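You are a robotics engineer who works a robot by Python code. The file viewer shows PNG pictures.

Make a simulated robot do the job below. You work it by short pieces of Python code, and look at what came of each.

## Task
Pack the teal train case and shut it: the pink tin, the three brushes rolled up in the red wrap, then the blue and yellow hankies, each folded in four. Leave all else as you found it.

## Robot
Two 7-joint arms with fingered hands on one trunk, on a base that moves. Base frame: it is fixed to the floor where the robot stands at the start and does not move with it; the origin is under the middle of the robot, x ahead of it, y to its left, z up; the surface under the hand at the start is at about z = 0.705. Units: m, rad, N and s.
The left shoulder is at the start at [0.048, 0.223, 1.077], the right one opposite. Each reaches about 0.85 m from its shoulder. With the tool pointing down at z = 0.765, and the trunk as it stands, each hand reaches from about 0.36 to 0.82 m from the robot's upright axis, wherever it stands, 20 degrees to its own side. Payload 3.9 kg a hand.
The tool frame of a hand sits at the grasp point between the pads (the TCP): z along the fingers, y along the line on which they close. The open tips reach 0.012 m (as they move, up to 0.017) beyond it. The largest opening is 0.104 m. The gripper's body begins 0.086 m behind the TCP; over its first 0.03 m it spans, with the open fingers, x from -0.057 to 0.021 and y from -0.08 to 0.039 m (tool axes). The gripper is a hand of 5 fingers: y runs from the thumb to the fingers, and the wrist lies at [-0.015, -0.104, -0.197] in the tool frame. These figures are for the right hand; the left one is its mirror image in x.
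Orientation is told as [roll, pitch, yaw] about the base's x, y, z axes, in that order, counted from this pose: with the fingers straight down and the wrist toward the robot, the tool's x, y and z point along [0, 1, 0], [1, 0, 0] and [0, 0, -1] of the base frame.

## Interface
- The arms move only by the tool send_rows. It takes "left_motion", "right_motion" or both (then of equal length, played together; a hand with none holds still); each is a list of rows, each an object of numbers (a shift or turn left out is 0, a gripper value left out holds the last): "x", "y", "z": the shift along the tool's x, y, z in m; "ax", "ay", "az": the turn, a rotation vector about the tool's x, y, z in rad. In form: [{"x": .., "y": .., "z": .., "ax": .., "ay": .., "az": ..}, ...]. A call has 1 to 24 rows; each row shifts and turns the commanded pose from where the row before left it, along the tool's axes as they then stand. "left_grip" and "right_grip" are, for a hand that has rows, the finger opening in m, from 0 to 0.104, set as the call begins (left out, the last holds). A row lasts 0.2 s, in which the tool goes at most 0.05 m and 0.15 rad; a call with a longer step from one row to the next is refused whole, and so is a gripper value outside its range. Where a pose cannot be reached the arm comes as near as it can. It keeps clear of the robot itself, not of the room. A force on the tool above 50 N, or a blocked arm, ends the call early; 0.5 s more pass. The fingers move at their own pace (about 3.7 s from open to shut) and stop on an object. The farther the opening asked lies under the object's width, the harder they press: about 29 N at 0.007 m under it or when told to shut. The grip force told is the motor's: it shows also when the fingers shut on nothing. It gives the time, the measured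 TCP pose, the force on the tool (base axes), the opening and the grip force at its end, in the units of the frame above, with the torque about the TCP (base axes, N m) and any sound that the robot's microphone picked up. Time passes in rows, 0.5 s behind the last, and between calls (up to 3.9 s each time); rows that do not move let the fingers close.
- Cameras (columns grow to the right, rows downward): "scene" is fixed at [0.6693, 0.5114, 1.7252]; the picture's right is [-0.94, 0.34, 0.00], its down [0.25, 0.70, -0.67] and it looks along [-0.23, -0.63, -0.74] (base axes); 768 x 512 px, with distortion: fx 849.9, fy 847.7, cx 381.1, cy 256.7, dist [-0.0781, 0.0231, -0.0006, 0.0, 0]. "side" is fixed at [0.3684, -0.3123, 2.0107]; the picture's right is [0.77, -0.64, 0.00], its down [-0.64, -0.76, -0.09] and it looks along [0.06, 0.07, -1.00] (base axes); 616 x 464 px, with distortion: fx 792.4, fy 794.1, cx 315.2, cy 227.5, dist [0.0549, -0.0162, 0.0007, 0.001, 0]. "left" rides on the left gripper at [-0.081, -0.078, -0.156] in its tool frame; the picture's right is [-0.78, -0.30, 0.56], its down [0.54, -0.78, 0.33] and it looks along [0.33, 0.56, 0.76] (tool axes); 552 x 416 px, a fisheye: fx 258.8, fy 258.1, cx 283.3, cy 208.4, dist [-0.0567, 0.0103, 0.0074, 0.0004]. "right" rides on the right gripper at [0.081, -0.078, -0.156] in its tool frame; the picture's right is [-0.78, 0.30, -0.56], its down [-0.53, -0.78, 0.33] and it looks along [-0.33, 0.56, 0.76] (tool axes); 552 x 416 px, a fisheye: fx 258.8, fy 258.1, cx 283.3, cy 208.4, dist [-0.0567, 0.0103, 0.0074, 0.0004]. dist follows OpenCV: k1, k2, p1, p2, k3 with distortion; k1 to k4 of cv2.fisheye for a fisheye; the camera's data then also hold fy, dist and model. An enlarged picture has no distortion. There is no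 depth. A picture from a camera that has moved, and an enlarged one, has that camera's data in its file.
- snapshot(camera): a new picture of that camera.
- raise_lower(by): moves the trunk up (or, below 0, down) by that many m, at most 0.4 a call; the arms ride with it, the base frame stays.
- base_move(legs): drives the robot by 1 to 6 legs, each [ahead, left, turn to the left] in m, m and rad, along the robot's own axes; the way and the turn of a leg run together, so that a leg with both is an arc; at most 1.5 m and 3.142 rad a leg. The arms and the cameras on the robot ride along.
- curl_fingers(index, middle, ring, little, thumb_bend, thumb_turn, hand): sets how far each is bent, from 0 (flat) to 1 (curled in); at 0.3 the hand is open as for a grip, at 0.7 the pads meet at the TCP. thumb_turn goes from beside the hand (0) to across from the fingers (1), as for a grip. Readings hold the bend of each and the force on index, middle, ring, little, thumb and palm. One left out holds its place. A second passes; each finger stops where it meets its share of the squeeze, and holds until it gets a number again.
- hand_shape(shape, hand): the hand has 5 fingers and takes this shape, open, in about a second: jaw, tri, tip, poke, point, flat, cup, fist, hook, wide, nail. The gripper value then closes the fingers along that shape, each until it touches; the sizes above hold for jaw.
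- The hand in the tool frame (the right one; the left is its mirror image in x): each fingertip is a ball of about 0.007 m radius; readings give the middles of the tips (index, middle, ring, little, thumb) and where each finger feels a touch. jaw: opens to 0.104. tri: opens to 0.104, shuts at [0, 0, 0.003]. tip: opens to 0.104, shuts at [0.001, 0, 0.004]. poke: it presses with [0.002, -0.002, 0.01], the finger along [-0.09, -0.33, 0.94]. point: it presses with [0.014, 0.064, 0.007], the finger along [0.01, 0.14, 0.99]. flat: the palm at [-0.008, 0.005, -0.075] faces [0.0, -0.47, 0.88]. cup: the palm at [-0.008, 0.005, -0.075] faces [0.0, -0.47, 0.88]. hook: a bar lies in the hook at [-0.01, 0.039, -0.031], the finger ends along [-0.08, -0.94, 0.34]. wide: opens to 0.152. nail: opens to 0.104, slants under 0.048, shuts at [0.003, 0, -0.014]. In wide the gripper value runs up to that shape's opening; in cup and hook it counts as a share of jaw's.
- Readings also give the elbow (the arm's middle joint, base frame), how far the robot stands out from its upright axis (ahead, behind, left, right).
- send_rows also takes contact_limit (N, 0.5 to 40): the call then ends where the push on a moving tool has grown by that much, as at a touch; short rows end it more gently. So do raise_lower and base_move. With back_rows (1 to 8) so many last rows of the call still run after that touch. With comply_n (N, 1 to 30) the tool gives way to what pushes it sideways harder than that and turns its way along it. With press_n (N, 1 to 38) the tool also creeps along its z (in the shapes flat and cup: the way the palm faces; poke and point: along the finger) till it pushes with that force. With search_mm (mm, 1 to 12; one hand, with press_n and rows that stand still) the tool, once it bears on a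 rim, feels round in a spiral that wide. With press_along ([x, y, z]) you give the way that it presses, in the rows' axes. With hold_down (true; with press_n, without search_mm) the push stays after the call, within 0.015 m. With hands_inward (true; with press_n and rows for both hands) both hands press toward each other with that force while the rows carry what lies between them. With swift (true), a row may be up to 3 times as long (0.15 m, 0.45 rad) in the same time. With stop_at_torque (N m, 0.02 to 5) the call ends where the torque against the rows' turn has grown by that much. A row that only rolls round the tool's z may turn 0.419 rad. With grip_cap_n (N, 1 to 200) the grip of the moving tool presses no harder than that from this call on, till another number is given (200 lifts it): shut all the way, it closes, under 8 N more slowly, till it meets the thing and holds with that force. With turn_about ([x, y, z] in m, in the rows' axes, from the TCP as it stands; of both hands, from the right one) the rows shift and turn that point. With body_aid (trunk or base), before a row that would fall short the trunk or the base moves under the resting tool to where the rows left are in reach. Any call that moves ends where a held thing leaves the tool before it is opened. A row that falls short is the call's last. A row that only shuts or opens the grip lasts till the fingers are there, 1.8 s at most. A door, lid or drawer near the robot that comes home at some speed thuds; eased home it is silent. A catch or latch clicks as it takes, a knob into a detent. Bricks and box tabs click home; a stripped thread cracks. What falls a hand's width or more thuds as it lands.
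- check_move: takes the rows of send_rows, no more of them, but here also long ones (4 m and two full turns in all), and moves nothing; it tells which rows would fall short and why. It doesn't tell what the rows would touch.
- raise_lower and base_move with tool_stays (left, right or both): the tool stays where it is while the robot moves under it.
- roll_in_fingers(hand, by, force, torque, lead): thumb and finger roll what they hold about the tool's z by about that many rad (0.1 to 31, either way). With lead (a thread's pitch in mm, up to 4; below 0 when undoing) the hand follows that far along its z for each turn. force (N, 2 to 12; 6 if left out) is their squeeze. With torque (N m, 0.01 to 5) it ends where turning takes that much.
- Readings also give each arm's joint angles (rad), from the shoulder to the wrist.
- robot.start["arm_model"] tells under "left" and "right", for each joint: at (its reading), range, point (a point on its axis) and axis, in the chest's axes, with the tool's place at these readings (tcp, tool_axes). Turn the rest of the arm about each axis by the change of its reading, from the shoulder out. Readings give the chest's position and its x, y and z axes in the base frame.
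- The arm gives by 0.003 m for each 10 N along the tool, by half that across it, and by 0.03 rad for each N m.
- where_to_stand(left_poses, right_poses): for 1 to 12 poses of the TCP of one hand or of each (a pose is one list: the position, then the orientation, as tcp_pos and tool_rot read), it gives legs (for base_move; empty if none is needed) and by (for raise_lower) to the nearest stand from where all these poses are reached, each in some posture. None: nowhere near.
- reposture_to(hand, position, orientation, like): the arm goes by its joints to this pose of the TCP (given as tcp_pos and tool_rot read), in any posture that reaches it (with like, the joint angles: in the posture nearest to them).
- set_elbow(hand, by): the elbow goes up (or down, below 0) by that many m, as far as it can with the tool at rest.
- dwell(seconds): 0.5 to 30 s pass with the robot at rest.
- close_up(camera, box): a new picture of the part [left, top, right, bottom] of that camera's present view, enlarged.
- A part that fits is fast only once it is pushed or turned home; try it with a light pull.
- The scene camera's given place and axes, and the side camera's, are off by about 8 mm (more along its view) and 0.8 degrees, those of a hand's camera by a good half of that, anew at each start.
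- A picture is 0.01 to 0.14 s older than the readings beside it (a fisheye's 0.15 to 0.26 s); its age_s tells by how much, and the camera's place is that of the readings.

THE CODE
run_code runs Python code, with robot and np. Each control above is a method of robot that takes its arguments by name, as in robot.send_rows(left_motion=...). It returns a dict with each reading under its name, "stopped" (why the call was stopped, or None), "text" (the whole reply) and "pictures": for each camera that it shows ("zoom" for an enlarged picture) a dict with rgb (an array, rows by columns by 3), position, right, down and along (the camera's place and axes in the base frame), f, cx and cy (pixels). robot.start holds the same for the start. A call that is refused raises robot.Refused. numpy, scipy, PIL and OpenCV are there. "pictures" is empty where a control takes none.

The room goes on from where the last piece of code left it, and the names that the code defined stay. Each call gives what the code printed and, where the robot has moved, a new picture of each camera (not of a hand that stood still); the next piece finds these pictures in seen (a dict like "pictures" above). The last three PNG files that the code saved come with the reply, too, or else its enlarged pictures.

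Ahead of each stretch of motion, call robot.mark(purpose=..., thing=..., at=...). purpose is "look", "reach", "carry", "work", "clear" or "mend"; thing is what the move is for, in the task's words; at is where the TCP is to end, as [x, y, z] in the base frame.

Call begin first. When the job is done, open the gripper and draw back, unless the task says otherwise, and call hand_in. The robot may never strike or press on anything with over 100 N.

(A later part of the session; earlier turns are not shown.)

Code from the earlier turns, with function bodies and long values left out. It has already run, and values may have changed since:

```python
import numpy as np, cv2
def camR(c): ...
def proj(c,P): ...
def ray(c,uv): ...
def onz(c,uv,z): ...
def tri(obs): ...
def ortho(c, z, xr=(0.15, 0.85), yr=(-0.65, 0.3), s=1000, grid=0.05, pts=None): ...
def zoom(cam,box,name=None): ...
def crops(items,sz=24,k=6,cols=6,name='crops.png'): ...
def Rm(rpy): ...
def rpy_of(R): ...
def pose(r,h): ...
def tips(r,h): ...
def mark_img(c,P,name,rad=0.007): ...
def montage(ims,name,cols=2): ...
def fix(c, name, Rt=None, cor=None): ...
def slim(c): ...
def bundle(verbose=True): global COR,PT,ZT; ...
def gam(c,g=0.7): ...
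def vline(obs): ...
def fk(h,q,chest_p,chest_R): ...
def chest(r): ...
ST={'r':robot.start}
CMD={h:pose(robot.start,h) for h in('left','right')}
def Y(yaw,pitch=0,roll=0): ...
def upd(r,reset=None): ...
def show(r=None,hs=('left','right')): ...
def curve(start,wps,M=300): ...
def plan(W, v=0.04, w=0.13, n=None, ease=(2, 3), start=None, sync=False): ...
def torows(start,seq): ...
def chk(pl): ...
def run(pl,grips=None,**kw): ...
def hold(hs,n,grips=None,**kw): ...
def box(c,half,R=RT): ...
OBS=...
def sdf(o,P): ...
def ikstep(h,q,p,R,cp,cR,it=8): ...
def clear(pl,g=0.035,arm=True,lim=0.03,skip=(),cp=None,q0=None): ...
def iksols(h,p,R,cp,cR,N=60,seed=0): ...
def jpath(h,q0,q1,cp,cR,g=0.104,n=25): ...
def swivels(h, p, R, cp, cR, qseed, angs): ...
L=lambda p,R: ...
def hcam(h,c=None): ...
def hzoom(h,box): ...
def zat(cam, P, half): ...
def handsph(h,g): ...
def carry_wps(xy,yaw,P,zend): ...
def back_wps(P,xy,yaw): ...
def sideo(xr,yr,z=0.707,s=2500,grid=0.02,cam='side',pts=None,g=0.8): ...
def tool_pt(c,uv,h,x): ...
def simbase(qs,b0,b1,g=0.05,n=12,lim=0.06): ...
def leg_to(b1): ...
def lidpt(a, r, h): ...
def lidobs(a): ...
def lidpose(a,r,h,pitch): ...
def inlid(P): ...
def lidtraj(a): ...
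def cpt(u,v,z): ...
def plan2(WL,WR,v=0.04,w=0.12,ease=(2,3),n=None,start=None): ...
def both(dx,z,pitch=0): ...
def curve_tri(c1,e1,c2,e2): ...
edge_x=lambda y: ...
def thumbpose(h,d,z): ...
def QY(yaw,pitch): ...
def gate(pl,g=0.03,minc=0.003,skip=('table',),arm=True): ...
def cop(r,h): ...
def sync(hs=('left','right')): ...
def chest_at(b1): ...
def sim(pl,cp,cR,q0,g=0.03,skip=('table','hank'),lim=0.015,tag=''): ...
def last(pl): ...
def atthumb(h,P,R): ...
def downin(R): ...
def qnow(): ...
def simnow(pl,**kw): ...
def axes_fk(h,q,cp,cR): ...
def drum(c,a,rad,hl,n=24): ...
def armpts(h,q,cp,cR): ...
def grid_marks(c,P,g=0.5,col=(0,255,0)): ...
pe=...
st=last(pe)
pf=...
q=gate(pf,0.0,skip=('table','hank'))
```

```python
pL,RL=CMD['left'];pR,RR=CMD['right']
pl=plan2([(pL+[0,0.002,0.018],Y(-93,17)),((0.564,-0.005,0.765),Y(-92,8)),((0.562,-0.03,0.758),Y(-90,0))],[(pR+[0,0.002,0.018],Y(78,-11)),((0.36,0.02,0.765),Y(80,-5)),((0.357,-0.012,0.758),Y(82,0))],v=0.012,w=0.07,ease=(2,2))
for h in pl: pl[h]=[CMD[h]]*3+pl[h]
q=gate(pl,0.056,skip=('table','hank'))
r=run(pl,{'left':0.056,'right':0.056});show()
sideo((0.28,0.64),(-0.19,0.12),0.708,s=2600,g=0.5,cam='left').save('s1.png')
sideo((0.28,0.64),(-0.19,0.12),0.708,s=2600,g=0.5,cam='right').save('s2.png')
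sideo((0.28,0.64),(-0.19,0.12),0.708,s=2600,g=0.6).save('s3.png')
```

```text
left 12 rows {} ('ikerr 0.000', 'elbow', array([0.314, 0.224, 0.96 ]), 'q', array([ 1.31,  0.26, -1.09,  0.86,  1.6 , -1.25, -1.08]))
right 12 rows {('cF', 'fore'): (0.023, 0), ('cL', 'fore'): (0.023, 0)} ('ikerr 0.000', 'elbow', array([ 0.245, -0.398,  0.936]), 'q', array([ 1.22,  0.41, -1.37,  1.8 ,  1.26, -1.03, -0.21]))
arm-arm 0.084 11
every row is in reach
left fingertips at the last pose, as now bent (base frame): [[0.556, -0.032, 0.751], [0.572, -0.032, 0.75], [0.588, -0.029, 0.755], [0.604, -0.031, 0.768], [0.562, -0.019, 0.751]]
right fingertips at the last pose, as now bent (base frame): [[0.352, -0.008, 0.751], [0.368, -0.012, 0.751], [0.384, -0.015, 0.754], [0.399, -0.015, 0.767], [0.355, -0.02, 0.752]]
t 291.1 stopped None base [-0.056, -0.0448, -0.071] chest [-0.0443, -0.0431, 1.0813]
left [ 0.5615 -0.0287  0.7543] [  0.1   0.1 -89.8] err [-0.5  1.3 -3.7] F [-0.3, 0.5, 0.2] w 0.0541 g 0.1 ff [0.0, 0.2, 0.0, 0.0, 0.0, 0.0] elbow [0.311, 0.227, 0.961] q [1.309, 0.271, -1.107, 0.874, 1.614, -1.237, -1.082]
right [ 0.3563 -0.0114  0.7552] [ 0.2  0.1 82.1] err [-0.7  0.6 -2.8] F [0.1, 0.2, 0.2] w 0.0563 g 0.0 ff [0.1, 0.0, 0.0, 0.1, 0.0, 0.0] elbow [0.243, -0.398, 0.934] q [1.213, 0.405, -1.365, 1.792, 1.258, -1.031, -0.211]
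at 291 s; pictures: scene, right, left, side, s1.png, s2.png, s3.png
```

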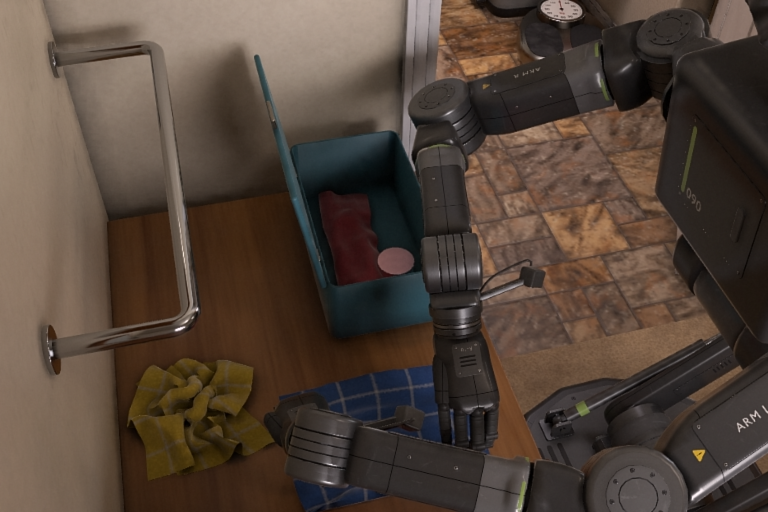

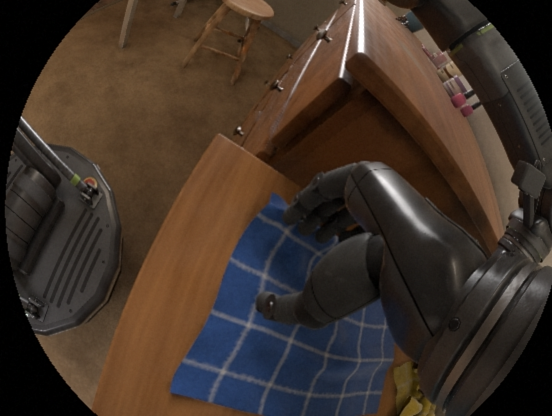

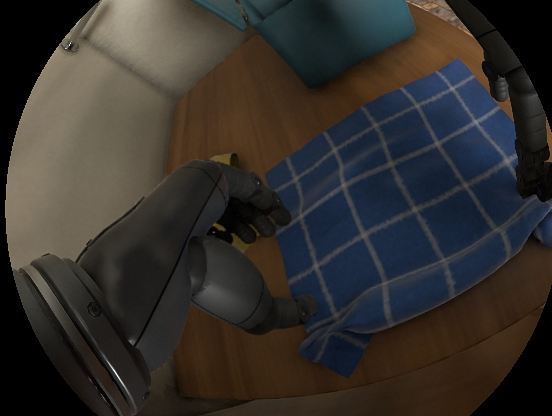

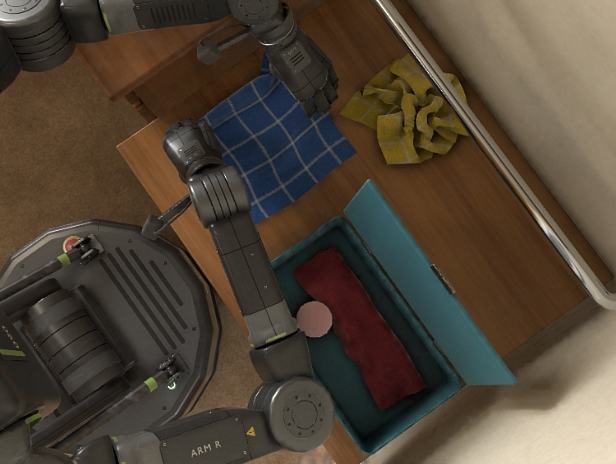

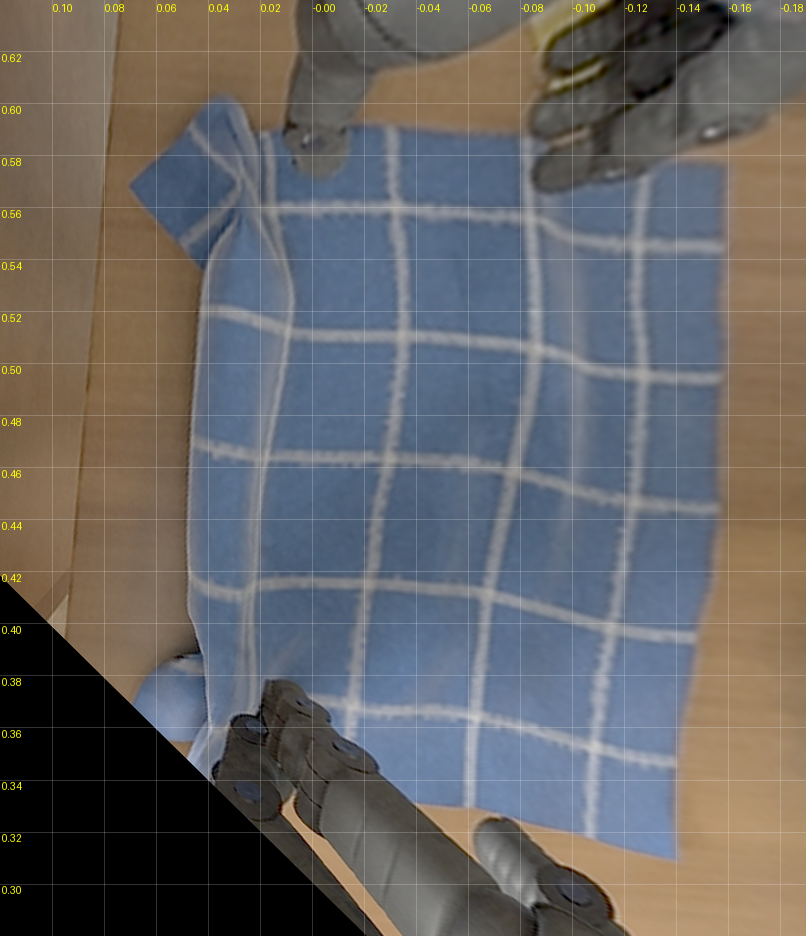

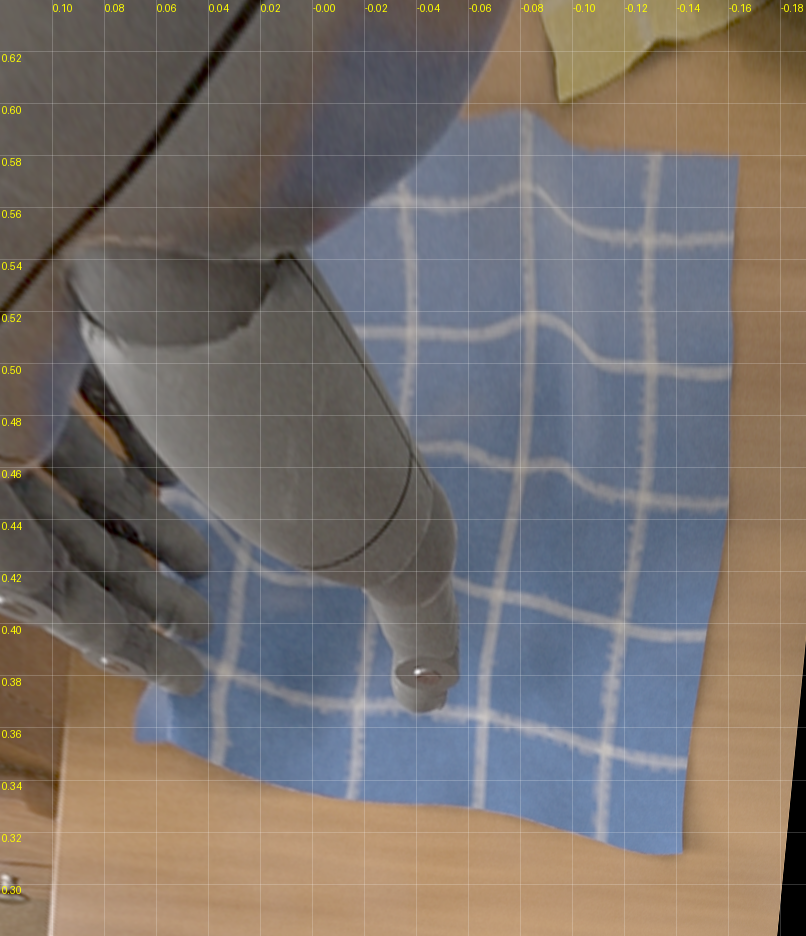

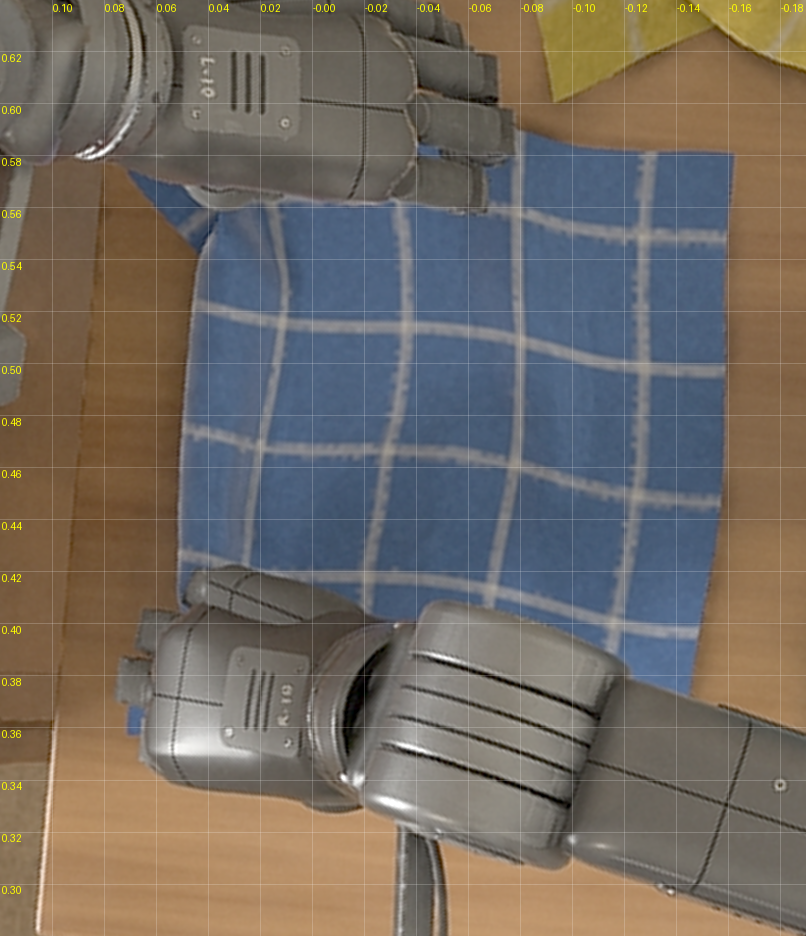

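```python
ML=np.array([0.559,-0.0335,0]);MR=np.array([0.357,-0.0165,0]);RLm=Y(-92);RRm=Y(85)
pb=plan2([(ML+[0,0,0.735],RLm),(ML+[0,0,0.7195],RLm)],[(MR+[0,0,0.735],RRm),(MR+[0,0,0.720],RRm)],v=0.009,ease=(1,2))
q=simnow(pb,g=0.056,lim=0.02);cp_,cR_=chest(ST['r'])
print({k_:round(float(sdf(OBS['chest'],Q).min()),3) for k_,Q in armpts('left',q['left'],cp_,cR_).items()})
st=last(pb)
pc=plan2([((0.561,-0.02,0.79),Y(-93,3)),((0.566,0.035,0.855),Y(-94,10))],[((0.359,-0.003,0.79),Y(85,0)),((0.364,0.052,0.855),Y(85,0))],start=st);q=simnow(pc,q0=q,g=0,lim=0.02,tag='lift');st=last(pc)
pd_=plan2([((0.564,0.01,0.82),Y(-94,12)),((0.555,-0.095,0.725),Y(-94,20))],[((0.362,0.027,0.82),Y(85,-2)),((0.353,-0.078,0.725),Y(85,-8))],start=st);q=simnow(pd_,q0=q,g=0.03,lim=0.02,tag='lay')
```

```text
l 6 {'chest': (-0.0, 'wrist', 5)} ik 0.000 marg (0.61, 2) dq 0.03 elb [0.31 0.21 0.95] q [ 1.28  0.21 -1.11  0.76  1.62 -1.22 -1.2 ]
 r 6 {} ik 0.000 marg (0.73, 4) dq 0.05 elb [ 0.24 -0.4   0.92] q [ 1.16  0.41 -1.39  1.73  1.28 -0.98 -0.35]
 arm-arm 0.085 0
{'drum': 0.006, 'fore': 0.013, 'flange': 0.025, 'elbow': 0.023}
lift l 7 {'chest': (0.013, 'wrist', 0)} ik 0.000 marg (0.5, 6) dq 0.06 elb [0.33 0.25 1.02] q [ 1.51  0.34 -1.14  0.93  1.61 -1.5  -1.04]
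lift r 7 {} ik 0.000 marg (0.61, 2) dq 0.06 elb [ 0.29 -0.34  0.99] q [ 1.4   0.21 -1.29  1.71  1.38 -1.17 -0.14]
lift arm-arm 0.081 6
lay l 7 {} ik 0.000 marg (0.24, 2) dq 0.13 elb [0.31 0.09 1.  ] q [ 1.43 -0.16 -1.3   0.37  1.44 -1.29 -1.11]
lay r 7 {'chest': (0.019, 'pip', 0), 'cL': (0.019, 'wrist', 6)} ik 0.000 marg (0.65, 2) dq 0.10 elb [ 0.19 -0.46  0.92] q [ 1.06  0.64 -1.3   1.82  1.46 -0.87 -0.59]
lay arm-arm 0.079 6
at 291 s; pictures: none, as the robot has not moved
```

```python
r=run(pb,contact_limit=4);show()
assert r['stopped'] is None or pose(r,'left')[0][2]<0.7215
r=hold(['left','right'],5,press_n=7);show()
for h in ('left','right'): print(tips(r,h).round(3),r[h+'_wrist_torque'])
assert np.linalg.norm(r['left_wrist_torque'])<0.35
r=hold(['left','right'],11,{'left':0.0,'right':0.0},press_n=7,grip_cap_n=12);show()
sync()
pL,RL=CMD['left'];pR,RR=CMD['right']
pl=plan2([(pL+[0,0,0.02],RL),(pL+[-0.005,0.008,0.06],Y(-93,2))],[(pR+[0,0,0.02],RR),(pR+[-0.006,0.008,0.06],RRm)],v=0.014,ease=(2,1))
r=run(pl);show()
montage([gam(zat('left',(0.5,-0.02,0.74),130),0.5),gam(zat('right',(0.38,-0.01,0.74),130),0.5)],'s3.png')
```

```text
t 293.2 stopped None base [-0.056, -0.0448, -0.071] chest [-0.0444, -0.0432, 1.0809]
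left [ 0.5584 -0.032   0.7168] [  0.1   0.  -91.7] err [-0.6  1.5 -2.7] F [0.0, 0.4, 1.9] w 0.0543 g 0.0 ff [0.0, 0.0, 0.1, 0.0, 0.1, 0.0] elbow [0.307, 0.212, 0.946] q [1.265, 0.223, -1.1, 0.78, 1.611, -1.215, -1.19]
right [ 0.3557 -0.016   0.7172] [ 0.3  0.1 84.8] err [-1.3  0.5 -2.8] F [0.2, 0.7, 1.4] w 0.0563 g 0.1 ff [0.0, 0.0, 0.0, 0.0, 0.1, 0.0] elbow [0.237, -0.398, 0.922] q [1.171, 0.407, -1.408, 1.728, 1.279, -0.967, -0.332]
t 294.8 stopped None base [-0.056, -0.0448, -0.071] chest [-0.0455, -0.0432, 1.0808]
left [ 0.5583 -0.033   0.7162] [  0.1  -0.3 -91.7] err [0. 0. 0.] F [-0.7, 0.7, 6.3] w 0.055 g 0.0 ff [0.0, 0.0, 0.0, 0.0, 0.0, 0.0] elbow [0.307, 0.21, 0.946] q [1.264, 0.218, -1.096, 0.768, 1.614, -1.215, -1.203]
right [ 0.3564 -0.0153  0.717 ] [ 0.2 -0.3 84.8] err [0. 0. 0.] F [-0.1, -0.1, 6.1] w 0.0548 g 0.0 ff [0.1, 0.0, 0.1, 0.0, 0.1, 0.1] elbow [0.236, -0.398, 0.921] q [1.168, 0.408, -1.407, 1.723, 1.283, -0.96, -0.34]
[[ 0.551 -0.067  0.712]
 [ 0.569 -0.069  0.713]
 [ 0.584 -0.07   0.717]
 [ 0.598 -0.071  0.729]
 [ 0.559  0.003  0.714]] [-0.23, -0.06, 0.01]
[[ 0.353  0.021  0.713]
 [ 0.371  0.019  0.713]
 [ 0.386  0.017  0.716]
 [ 0.402  0.018  0.729]
 [ 0.353 -0.051  0.715]] [0.16, -0.05, 0.03]
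t 299.8 stopped None base [-0.056, -0.0448, -0.071] chest [-0.0457, -0.0431, 1.0809]
left [ 0.5582 -0.0324  0.717 ] [  0.1   0.1 -91.7] err [0. 0. 0.] F [-1.3, 1.3, 6.4] w 0.0 g 11.8 ff [0.0, 0.0, 0.0, 0.1, 0.7, 0.1] elbow [0.308, 0.21, 0.947] q [1.267, 0.218, -1.1, 0.77, 1.609, -1.216, -1.194]
right [ 0.3564 -0.0156  0.7178] [ 0.2  0.  84.8] err [0. 0. 0.] F [0.8, -0.1, 7.9] w 0.0 g 12.2 ff [0.1, 0.0, 0.0, 0.0, 0.0, 0.1] elbow [0.237, -0.397, 0.921] q [1.169, 0.405, -1.407, 1.723, 1.281, -0.967, -0.335]
t 301.5 stopped None base [-0.056, -0.0448, -0.071] chest [-0.044, -0.043, 1.0808]
left [ 0.5534 -0.0242  0.7741] [  0.    2.  -93.2] err [ 0.2  0.2 -2.9] F [-0.6, 0.5, 0.0] w 0.0 g 12.0 ff [0.0, 0.0, 0.0, 0.0, 0.1, 0.0] elbow [0.313, 0.231, 0.968] q [1.332, 0.283, -1.089, 0.927, 1.59, -1.318, -1.073]
right [ 0.35   -0.0079  0.7746] [ 0.4  0.1 85.3] err [-0.4 -0.3 -3.2] F [0.5, 0.1, 0.1] w 0.0 g 12.4 ff [0.0, 0.1, 0.0, 0.1, 0.1, 0.0] elbow [0.25, -0.396, 0.944] q [1.253, 0.398, -1.354, 1.81, 1.321, -1.066, -0.241]
at 302 s; pictures: scene, right, left, side, s3.png
```

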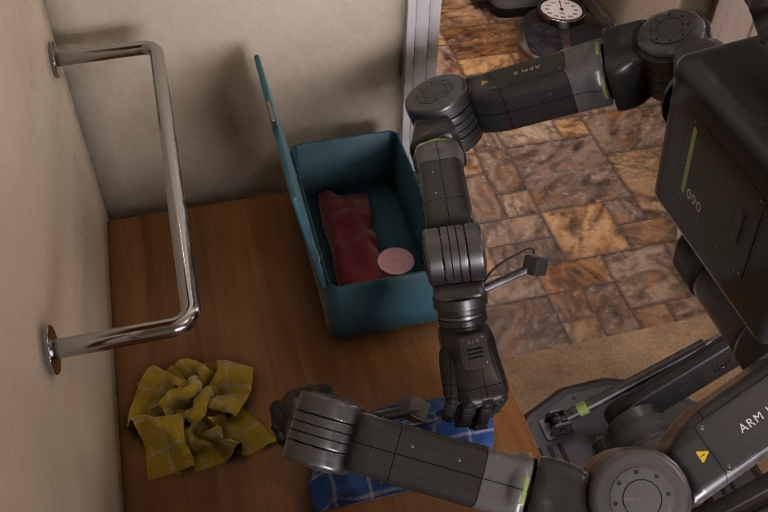

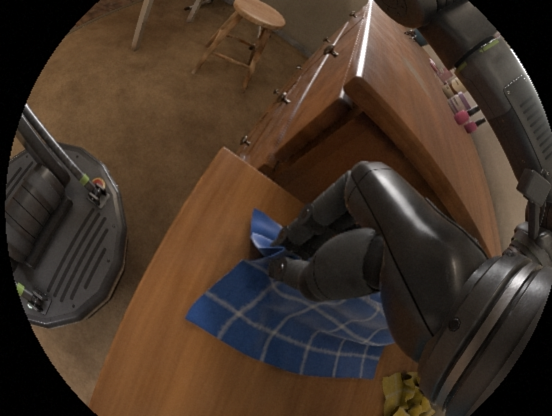

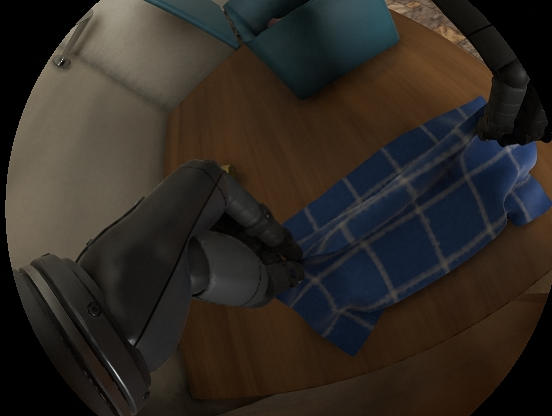

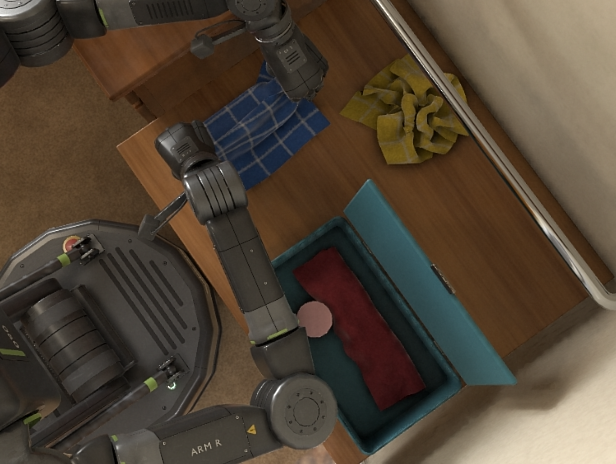

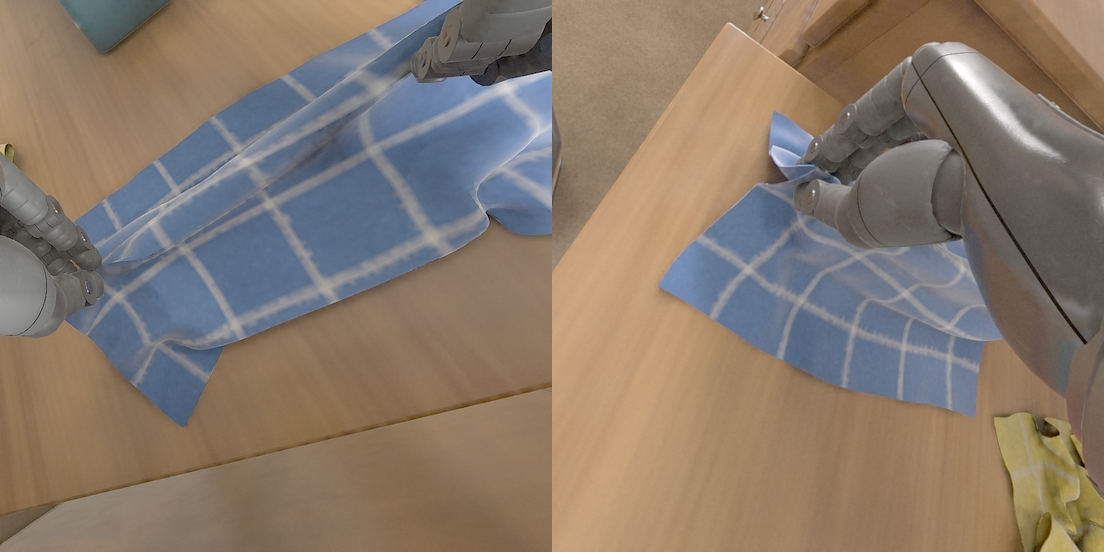

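```python
pl=plan2([((0.548,0.005,0.825),Y(-94,6)),((0.545,0.035,0.858),Y(-94,10))],[((0.344,0.022,0.825),Y(85,0)),((0.340,0.052,0.858),Y(85,0))],v=0.02,ease=(2,3))
q=gate(pl,0.0,skip=('table','hank'))
r=run(pl);show()
montage([gam(zat('left',(0.48,0.04,0.78),110),0.5),gam(zat('right',(0.36,0.05,0.78),80),0.5)],'s3.png')
gam(zat('side',(0.45,0.04,0.78),90),0.55).save('s2.png');gam(zat('scene',(0.45,0.04,0.78),130),0.55).save('s1.png')
```

```text
left 8 rows {} ('ikerr 0.000', 'elbow', array([0.319, 0.27 , 1.012]), 'q', array([ 1.47,  0.4 , -1.11,  1.09,  1.59, -1.52, -0.95]))
right 8 rows {} ('ikerr 0.000', 'elbow', array([ 0.286, -0.342,  0.984]), 'q', array([ 1.4 ,  0.23, -1.3 ,  1.8 ,  1.35, -1.18, -0.05]))
arm-arm 0.083 7
every row is in reach
left fingertips at the last pose, as now bent (base frame): [[0.541, 0.032, 0.85], [0.557, 0.035, 0.851], [0.572, 0.033, 0.855], [0.588, 0.028, 0.867], [0.547, 0.046, 0.853]]
right fingertips at the last pose, as now bent (base frame): [[0.334, 0.055, 0.85], [0.351, 0.053, 0.849], [0.367, 0.05, 0.853], [0.382, 0.051, 0.866], [0.339, 0.043, 0.85]]
t 303.7 stopped None base [-0.056, -0.0448, -0.071] chest [-0.0441, -0.0425, 1.0812]
left [0.5451 0.0358 0.8553] [ -0.1   9.8 -94.2] err [ 0.1  0.8 -2.7] F [-0.8, 0.4, 0.1] w 0.0 g 12.2 ff [0.0, 0.0, 0.0, 0.0, 0.0, 0.1] elbow [0.316, 0.27, 1.014] q [1.471, 0.408, -1.114, 1.087, 1.595, -1.51, -0.956]
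right [0.3401 0.0526 0.8546] [ 0.4  0.2 85.3] err [ 0.1  0.6 -3.4] F [0.7, 0.1, -0.2] w 0.0 g 11.9 ff [0.1, 0.1, 0.1, 0.0, 0.1, 0.0] elbow [0.283, -0.341, 0.982] q [1.393, 0.216, -1.297, 1.785, 1.353, -1.185, -0.065]
at 305 s; pictures: scene, right, left, side, s3.png, s2.png, s1.png
```

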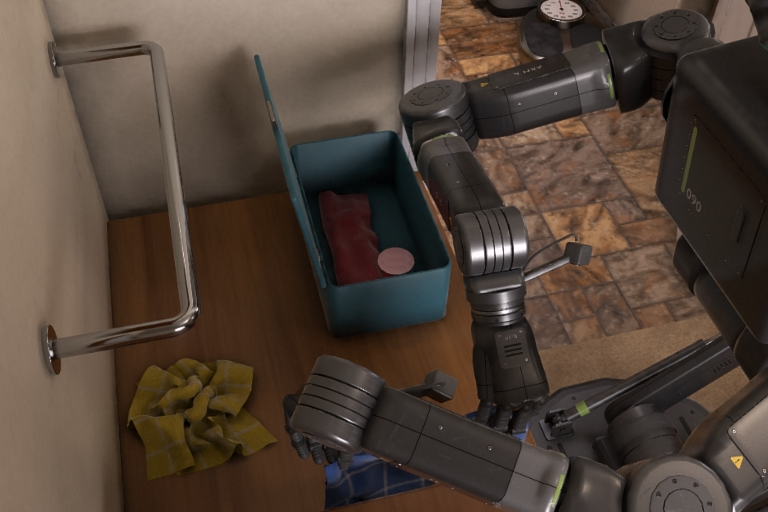

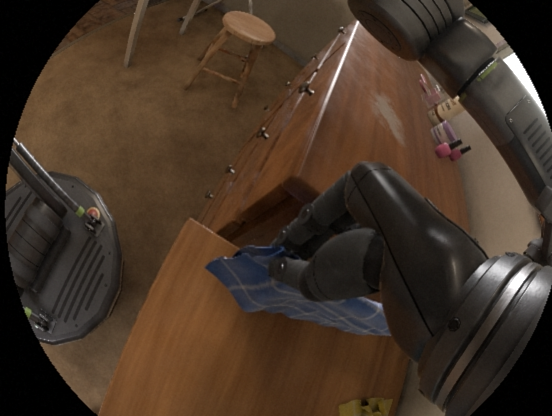

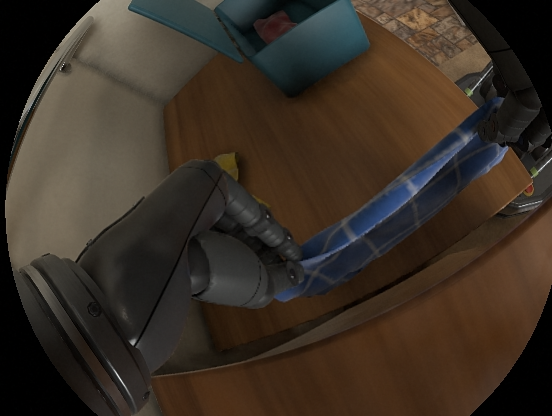

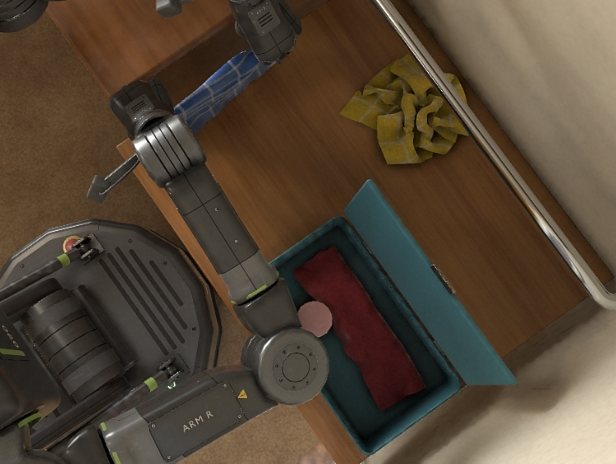

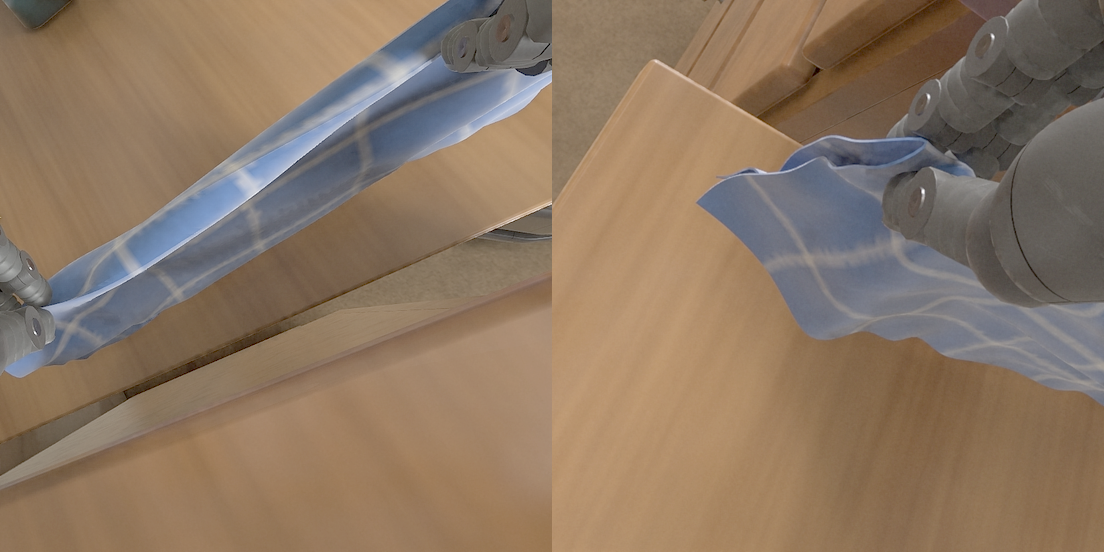

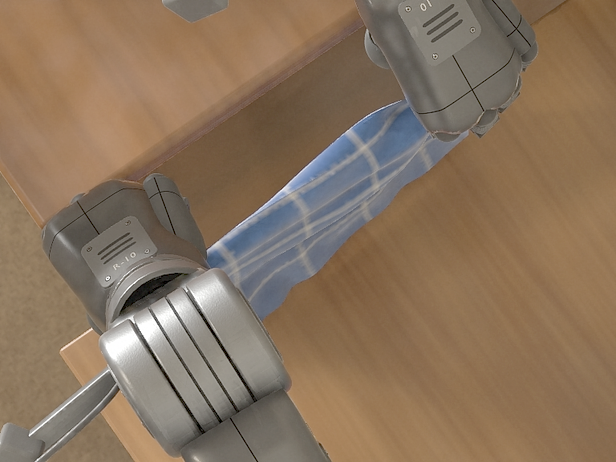

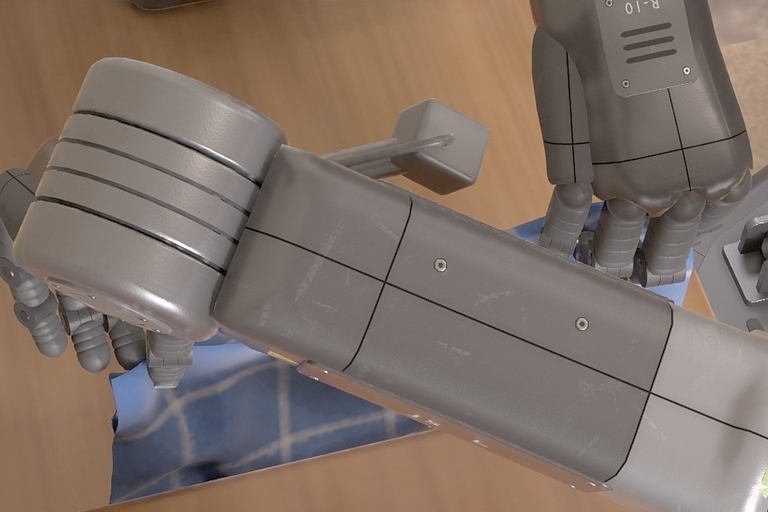

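```python
pd_=plan2([((0.544,0.028,0.838),Y(-94,11)),((0.541,0.003,0.812),Y(-94,13)),((0.535,-0.06,0.755),Y(-94,19)),((0.531,-0.098,0.728),Y(-94,22))],
          [((0.339,0.045,0.838),Y(85,0)),((0.336,0.020,0.812),Y(85,-2)),((0.330,-0.043,0.755),Y(85,-7)),((0.326,-0.081,0.728),Y(85,-10))],v=0.015,ease=(2,3))
q=gate(pd_,0.0,skip=('table','hank'))
r=run(pd_);show()
sideo((0.26,0.62),(-0.19,0.12),0.708,s=2600,g=0.5,cam='left').save('s1.png')
sideo((0.26,0.62),(-0.19,0.12),0.708,s=2600,g=0.5,cam='right').save('s2.png')
sideo((0.26,0.62),(-0.19,0.12),0.708,s=2600,g=0.6).save('s3.png')
```

```text
left 15 rows {} ('ikerr 0.000', 'elbow', array([0.319, 0.12 , 0.982]), 'q', array([ 1.4 , -0.06, -1.32,  0.67,  1.37, -1.33, -0.9 ]))
right 15 rows {('chest', 'pip'): (0.022, 1), ('cF', 'wrist'): (0.019, 14), ('cL', 'wrist'): (0.017, 14), ('cL', 'flange'): (0.018, 14), ('frame', 'elbow'): (0.024, 14), ('cF', 'flange'): (0.021, 14)} ('ikerr 0.000', 'elbow', array([ 0.173, -0.478,  0.918]), 'q', array([ 1.03,  0.71, -1.31,  1.93,  1.43, -0.82, -0.56]))
arm-arm 0.081 10
every row is in reach
left fingertips at the last pose, as now bent (base frame): [[0.527, -0.1, 0.72], [0.543, -0.097, 0.722], [0.558, -0.1, 0.725], [0.573, -0.107, 0.736], [0.533, -0.088, 0.725]]
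right fingertips at the last pose, as now bent (base frame): [[0.32, -0.077, 0.721], [0.337, -0.08, 0.72], [0.353, -0.084, 0.723], [0.368, -0.085, 0.736], [0.325, -0.09, 0.719]]
t 308.6 stopped None base [-0.056, -0.0448, -0.071] chest [-0.0447, -0.0443, 1.081]
left [ 0.5311 -0.0984  0.7252] [  0.   22.1 -94. ] err [ 0.1 -0.4 -2.8] F [-1.0, 0.5, 0.5] w 0.0 g 12.2 ff [0.0, 0.0, 0.1, 0.0, 0.0, 0.1] elbow [0.318, 0.121, 0.987] q [1.415, -0.047, -1.379, 0.674, 1.436, -1.302, -0.902]
right [ 0.3263 -0.0821  0.7249] [ 0.1 -9.6 85.3] err [ 0.3 -1.1 -3.1] F [1.0, 0.7, 2.1] w 0.0 g 12.2 ff [0.1, 0.1, 0.1, 0.0, 0.0, 0.1] elbow [0.174, -0.478, 0.918] q [1.04, 0.7, -1.318, 1.922, 1.429, -0.824, -0.553]
at 309 s; pictures: scene, right, left, side, s1.png, s2.png, s3.png
```

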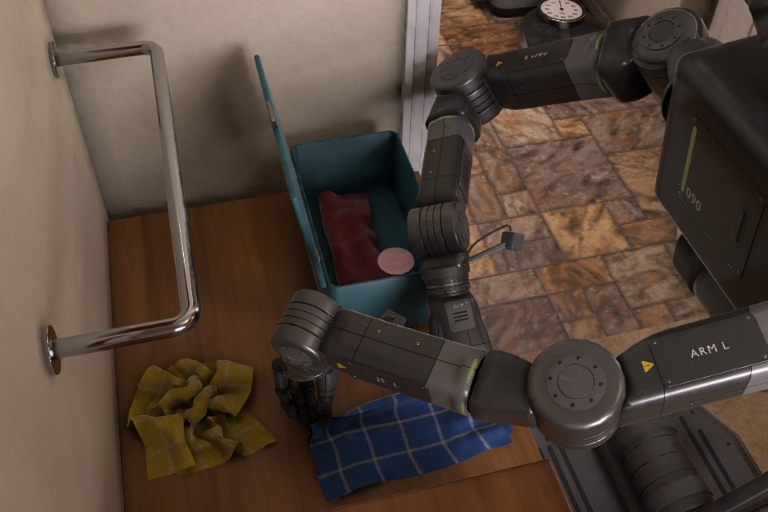

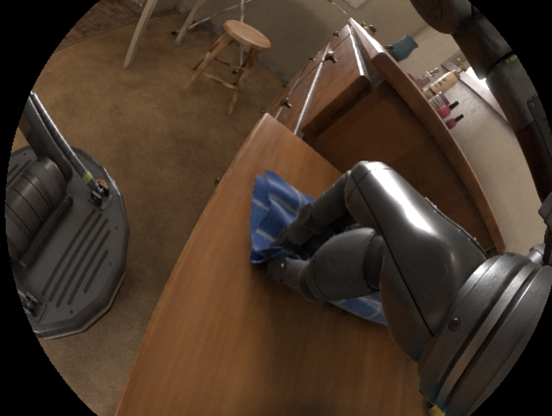

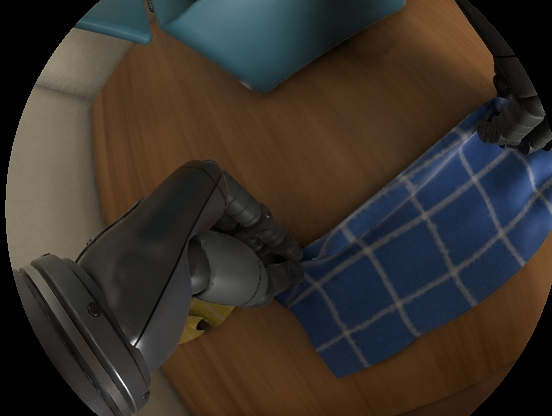

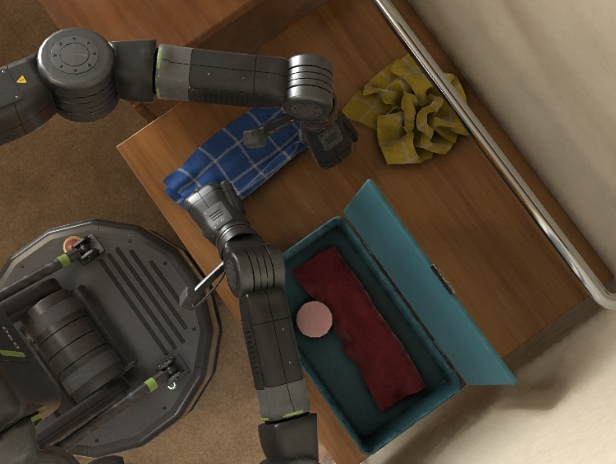

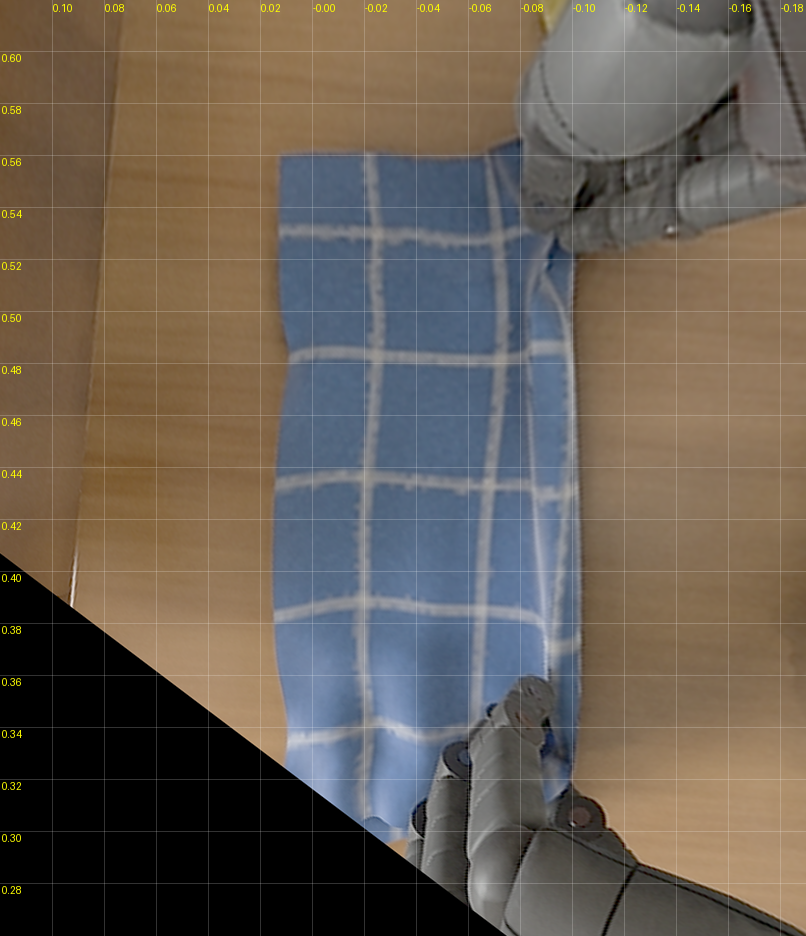

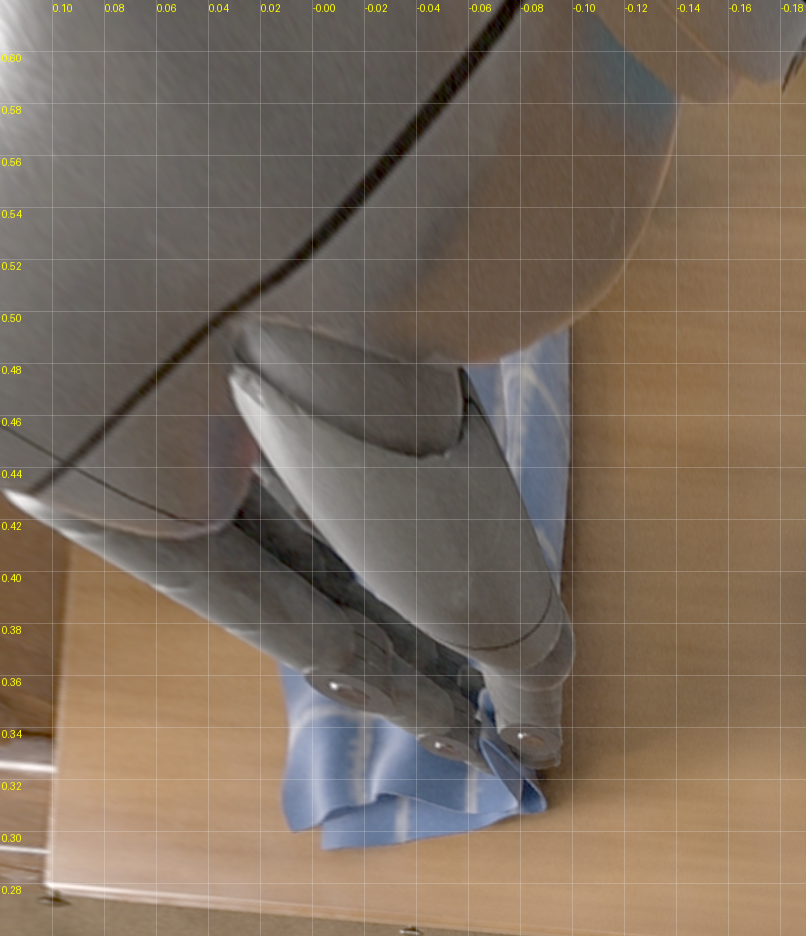

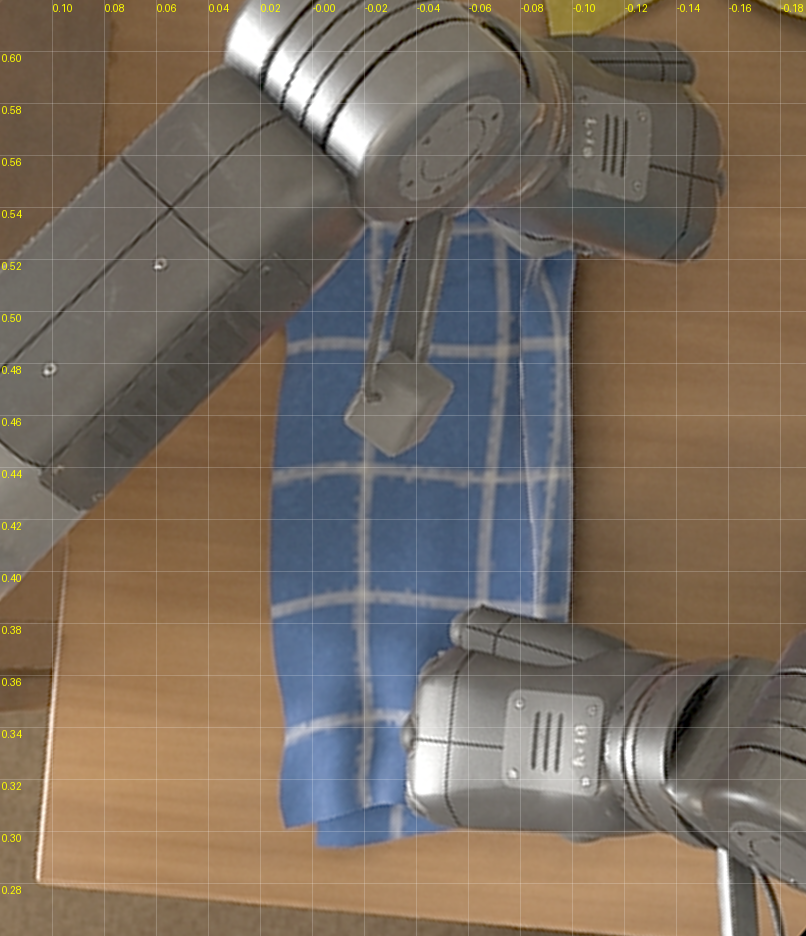

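```python
pL,RL=CMD['left'];pR,RR=CMD['right']
pl=plan2([(pL+[0,-0.006,0.003],Y(-94,18))],[(pR+[0,-0.005,0.004],Y(85,-6))],n=6,ease=(1,1))
simnow(pl,g=0.03,lim=0.02)
r=run(pl,{'left':0.03,'right':0.03});show()
sideo((0.26,0.62),(-0.19,0.12),0.708,s=2600,g=0.5,cam='left').save('s1.png')
montage([gam(zat('left',(0.5,-0.09,0.72),90),0.5),gam(zat('right',(0.32,-0.08,0.72),70),0.5)],'s2.png')
gam(zat('scene',(0.43,-0.06,0.72),110),0.55).save('s3.png')
```

```text
l 6 {} ik 0.000 marg (0.36, 2) dq 0.01 elb [0.32 0.13 0.98] q [ 1.41 -0.02 -1.35  0.7   1.46 -1.28 -0.92]
 r 6 {'cL': (0.019, 'wrist', 0)} ik 0.000 marg (0.57, 4) dq 0.02 elb [ 0.18 -0.48  0.93] q [ 1.08  0.69 -1.33  1.94  1.39 -0.88 -0.48]
 arm-arm 0.08 5
t 310.8 stopped None base [-0.056, -0.0448, -0.071] chest [-0.0445, -0.0443, 1.0811]
left [ 0.531 -0.104  0.728] [ -0.4  17.9 -94.3] err [-0.  0. -3.] F [-0.1, 0.7, 0.1] w 0.0301 g 0.0 ff [0.1, 0.1, 0.0, 0.0, 0.0, 0.0] elbow [0.32, 0.131, 0.987] q [1.417, -0.016, -1.388, 0.7, 1.513, -1.262, -0.925]
right [ 0.3258 -0.0864  0.7289] [ 0.3 -5.8 85.3] err [-0.2 -0.4 -3.1] F [-0.3, 0.3, 0.3] w 0.0306 g 0.1 ff [0.1, 0.1, 0.0, 0.0, 0.0, 0.1] elbow [0.182, -0.475, 0.924] q [1.079, 0.686, -1.332, 1.934, 1.388, -0.888, -0.48]
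at 311 s; pictures: scene, right, left, side, s1.png, s2.png, s3.png
```

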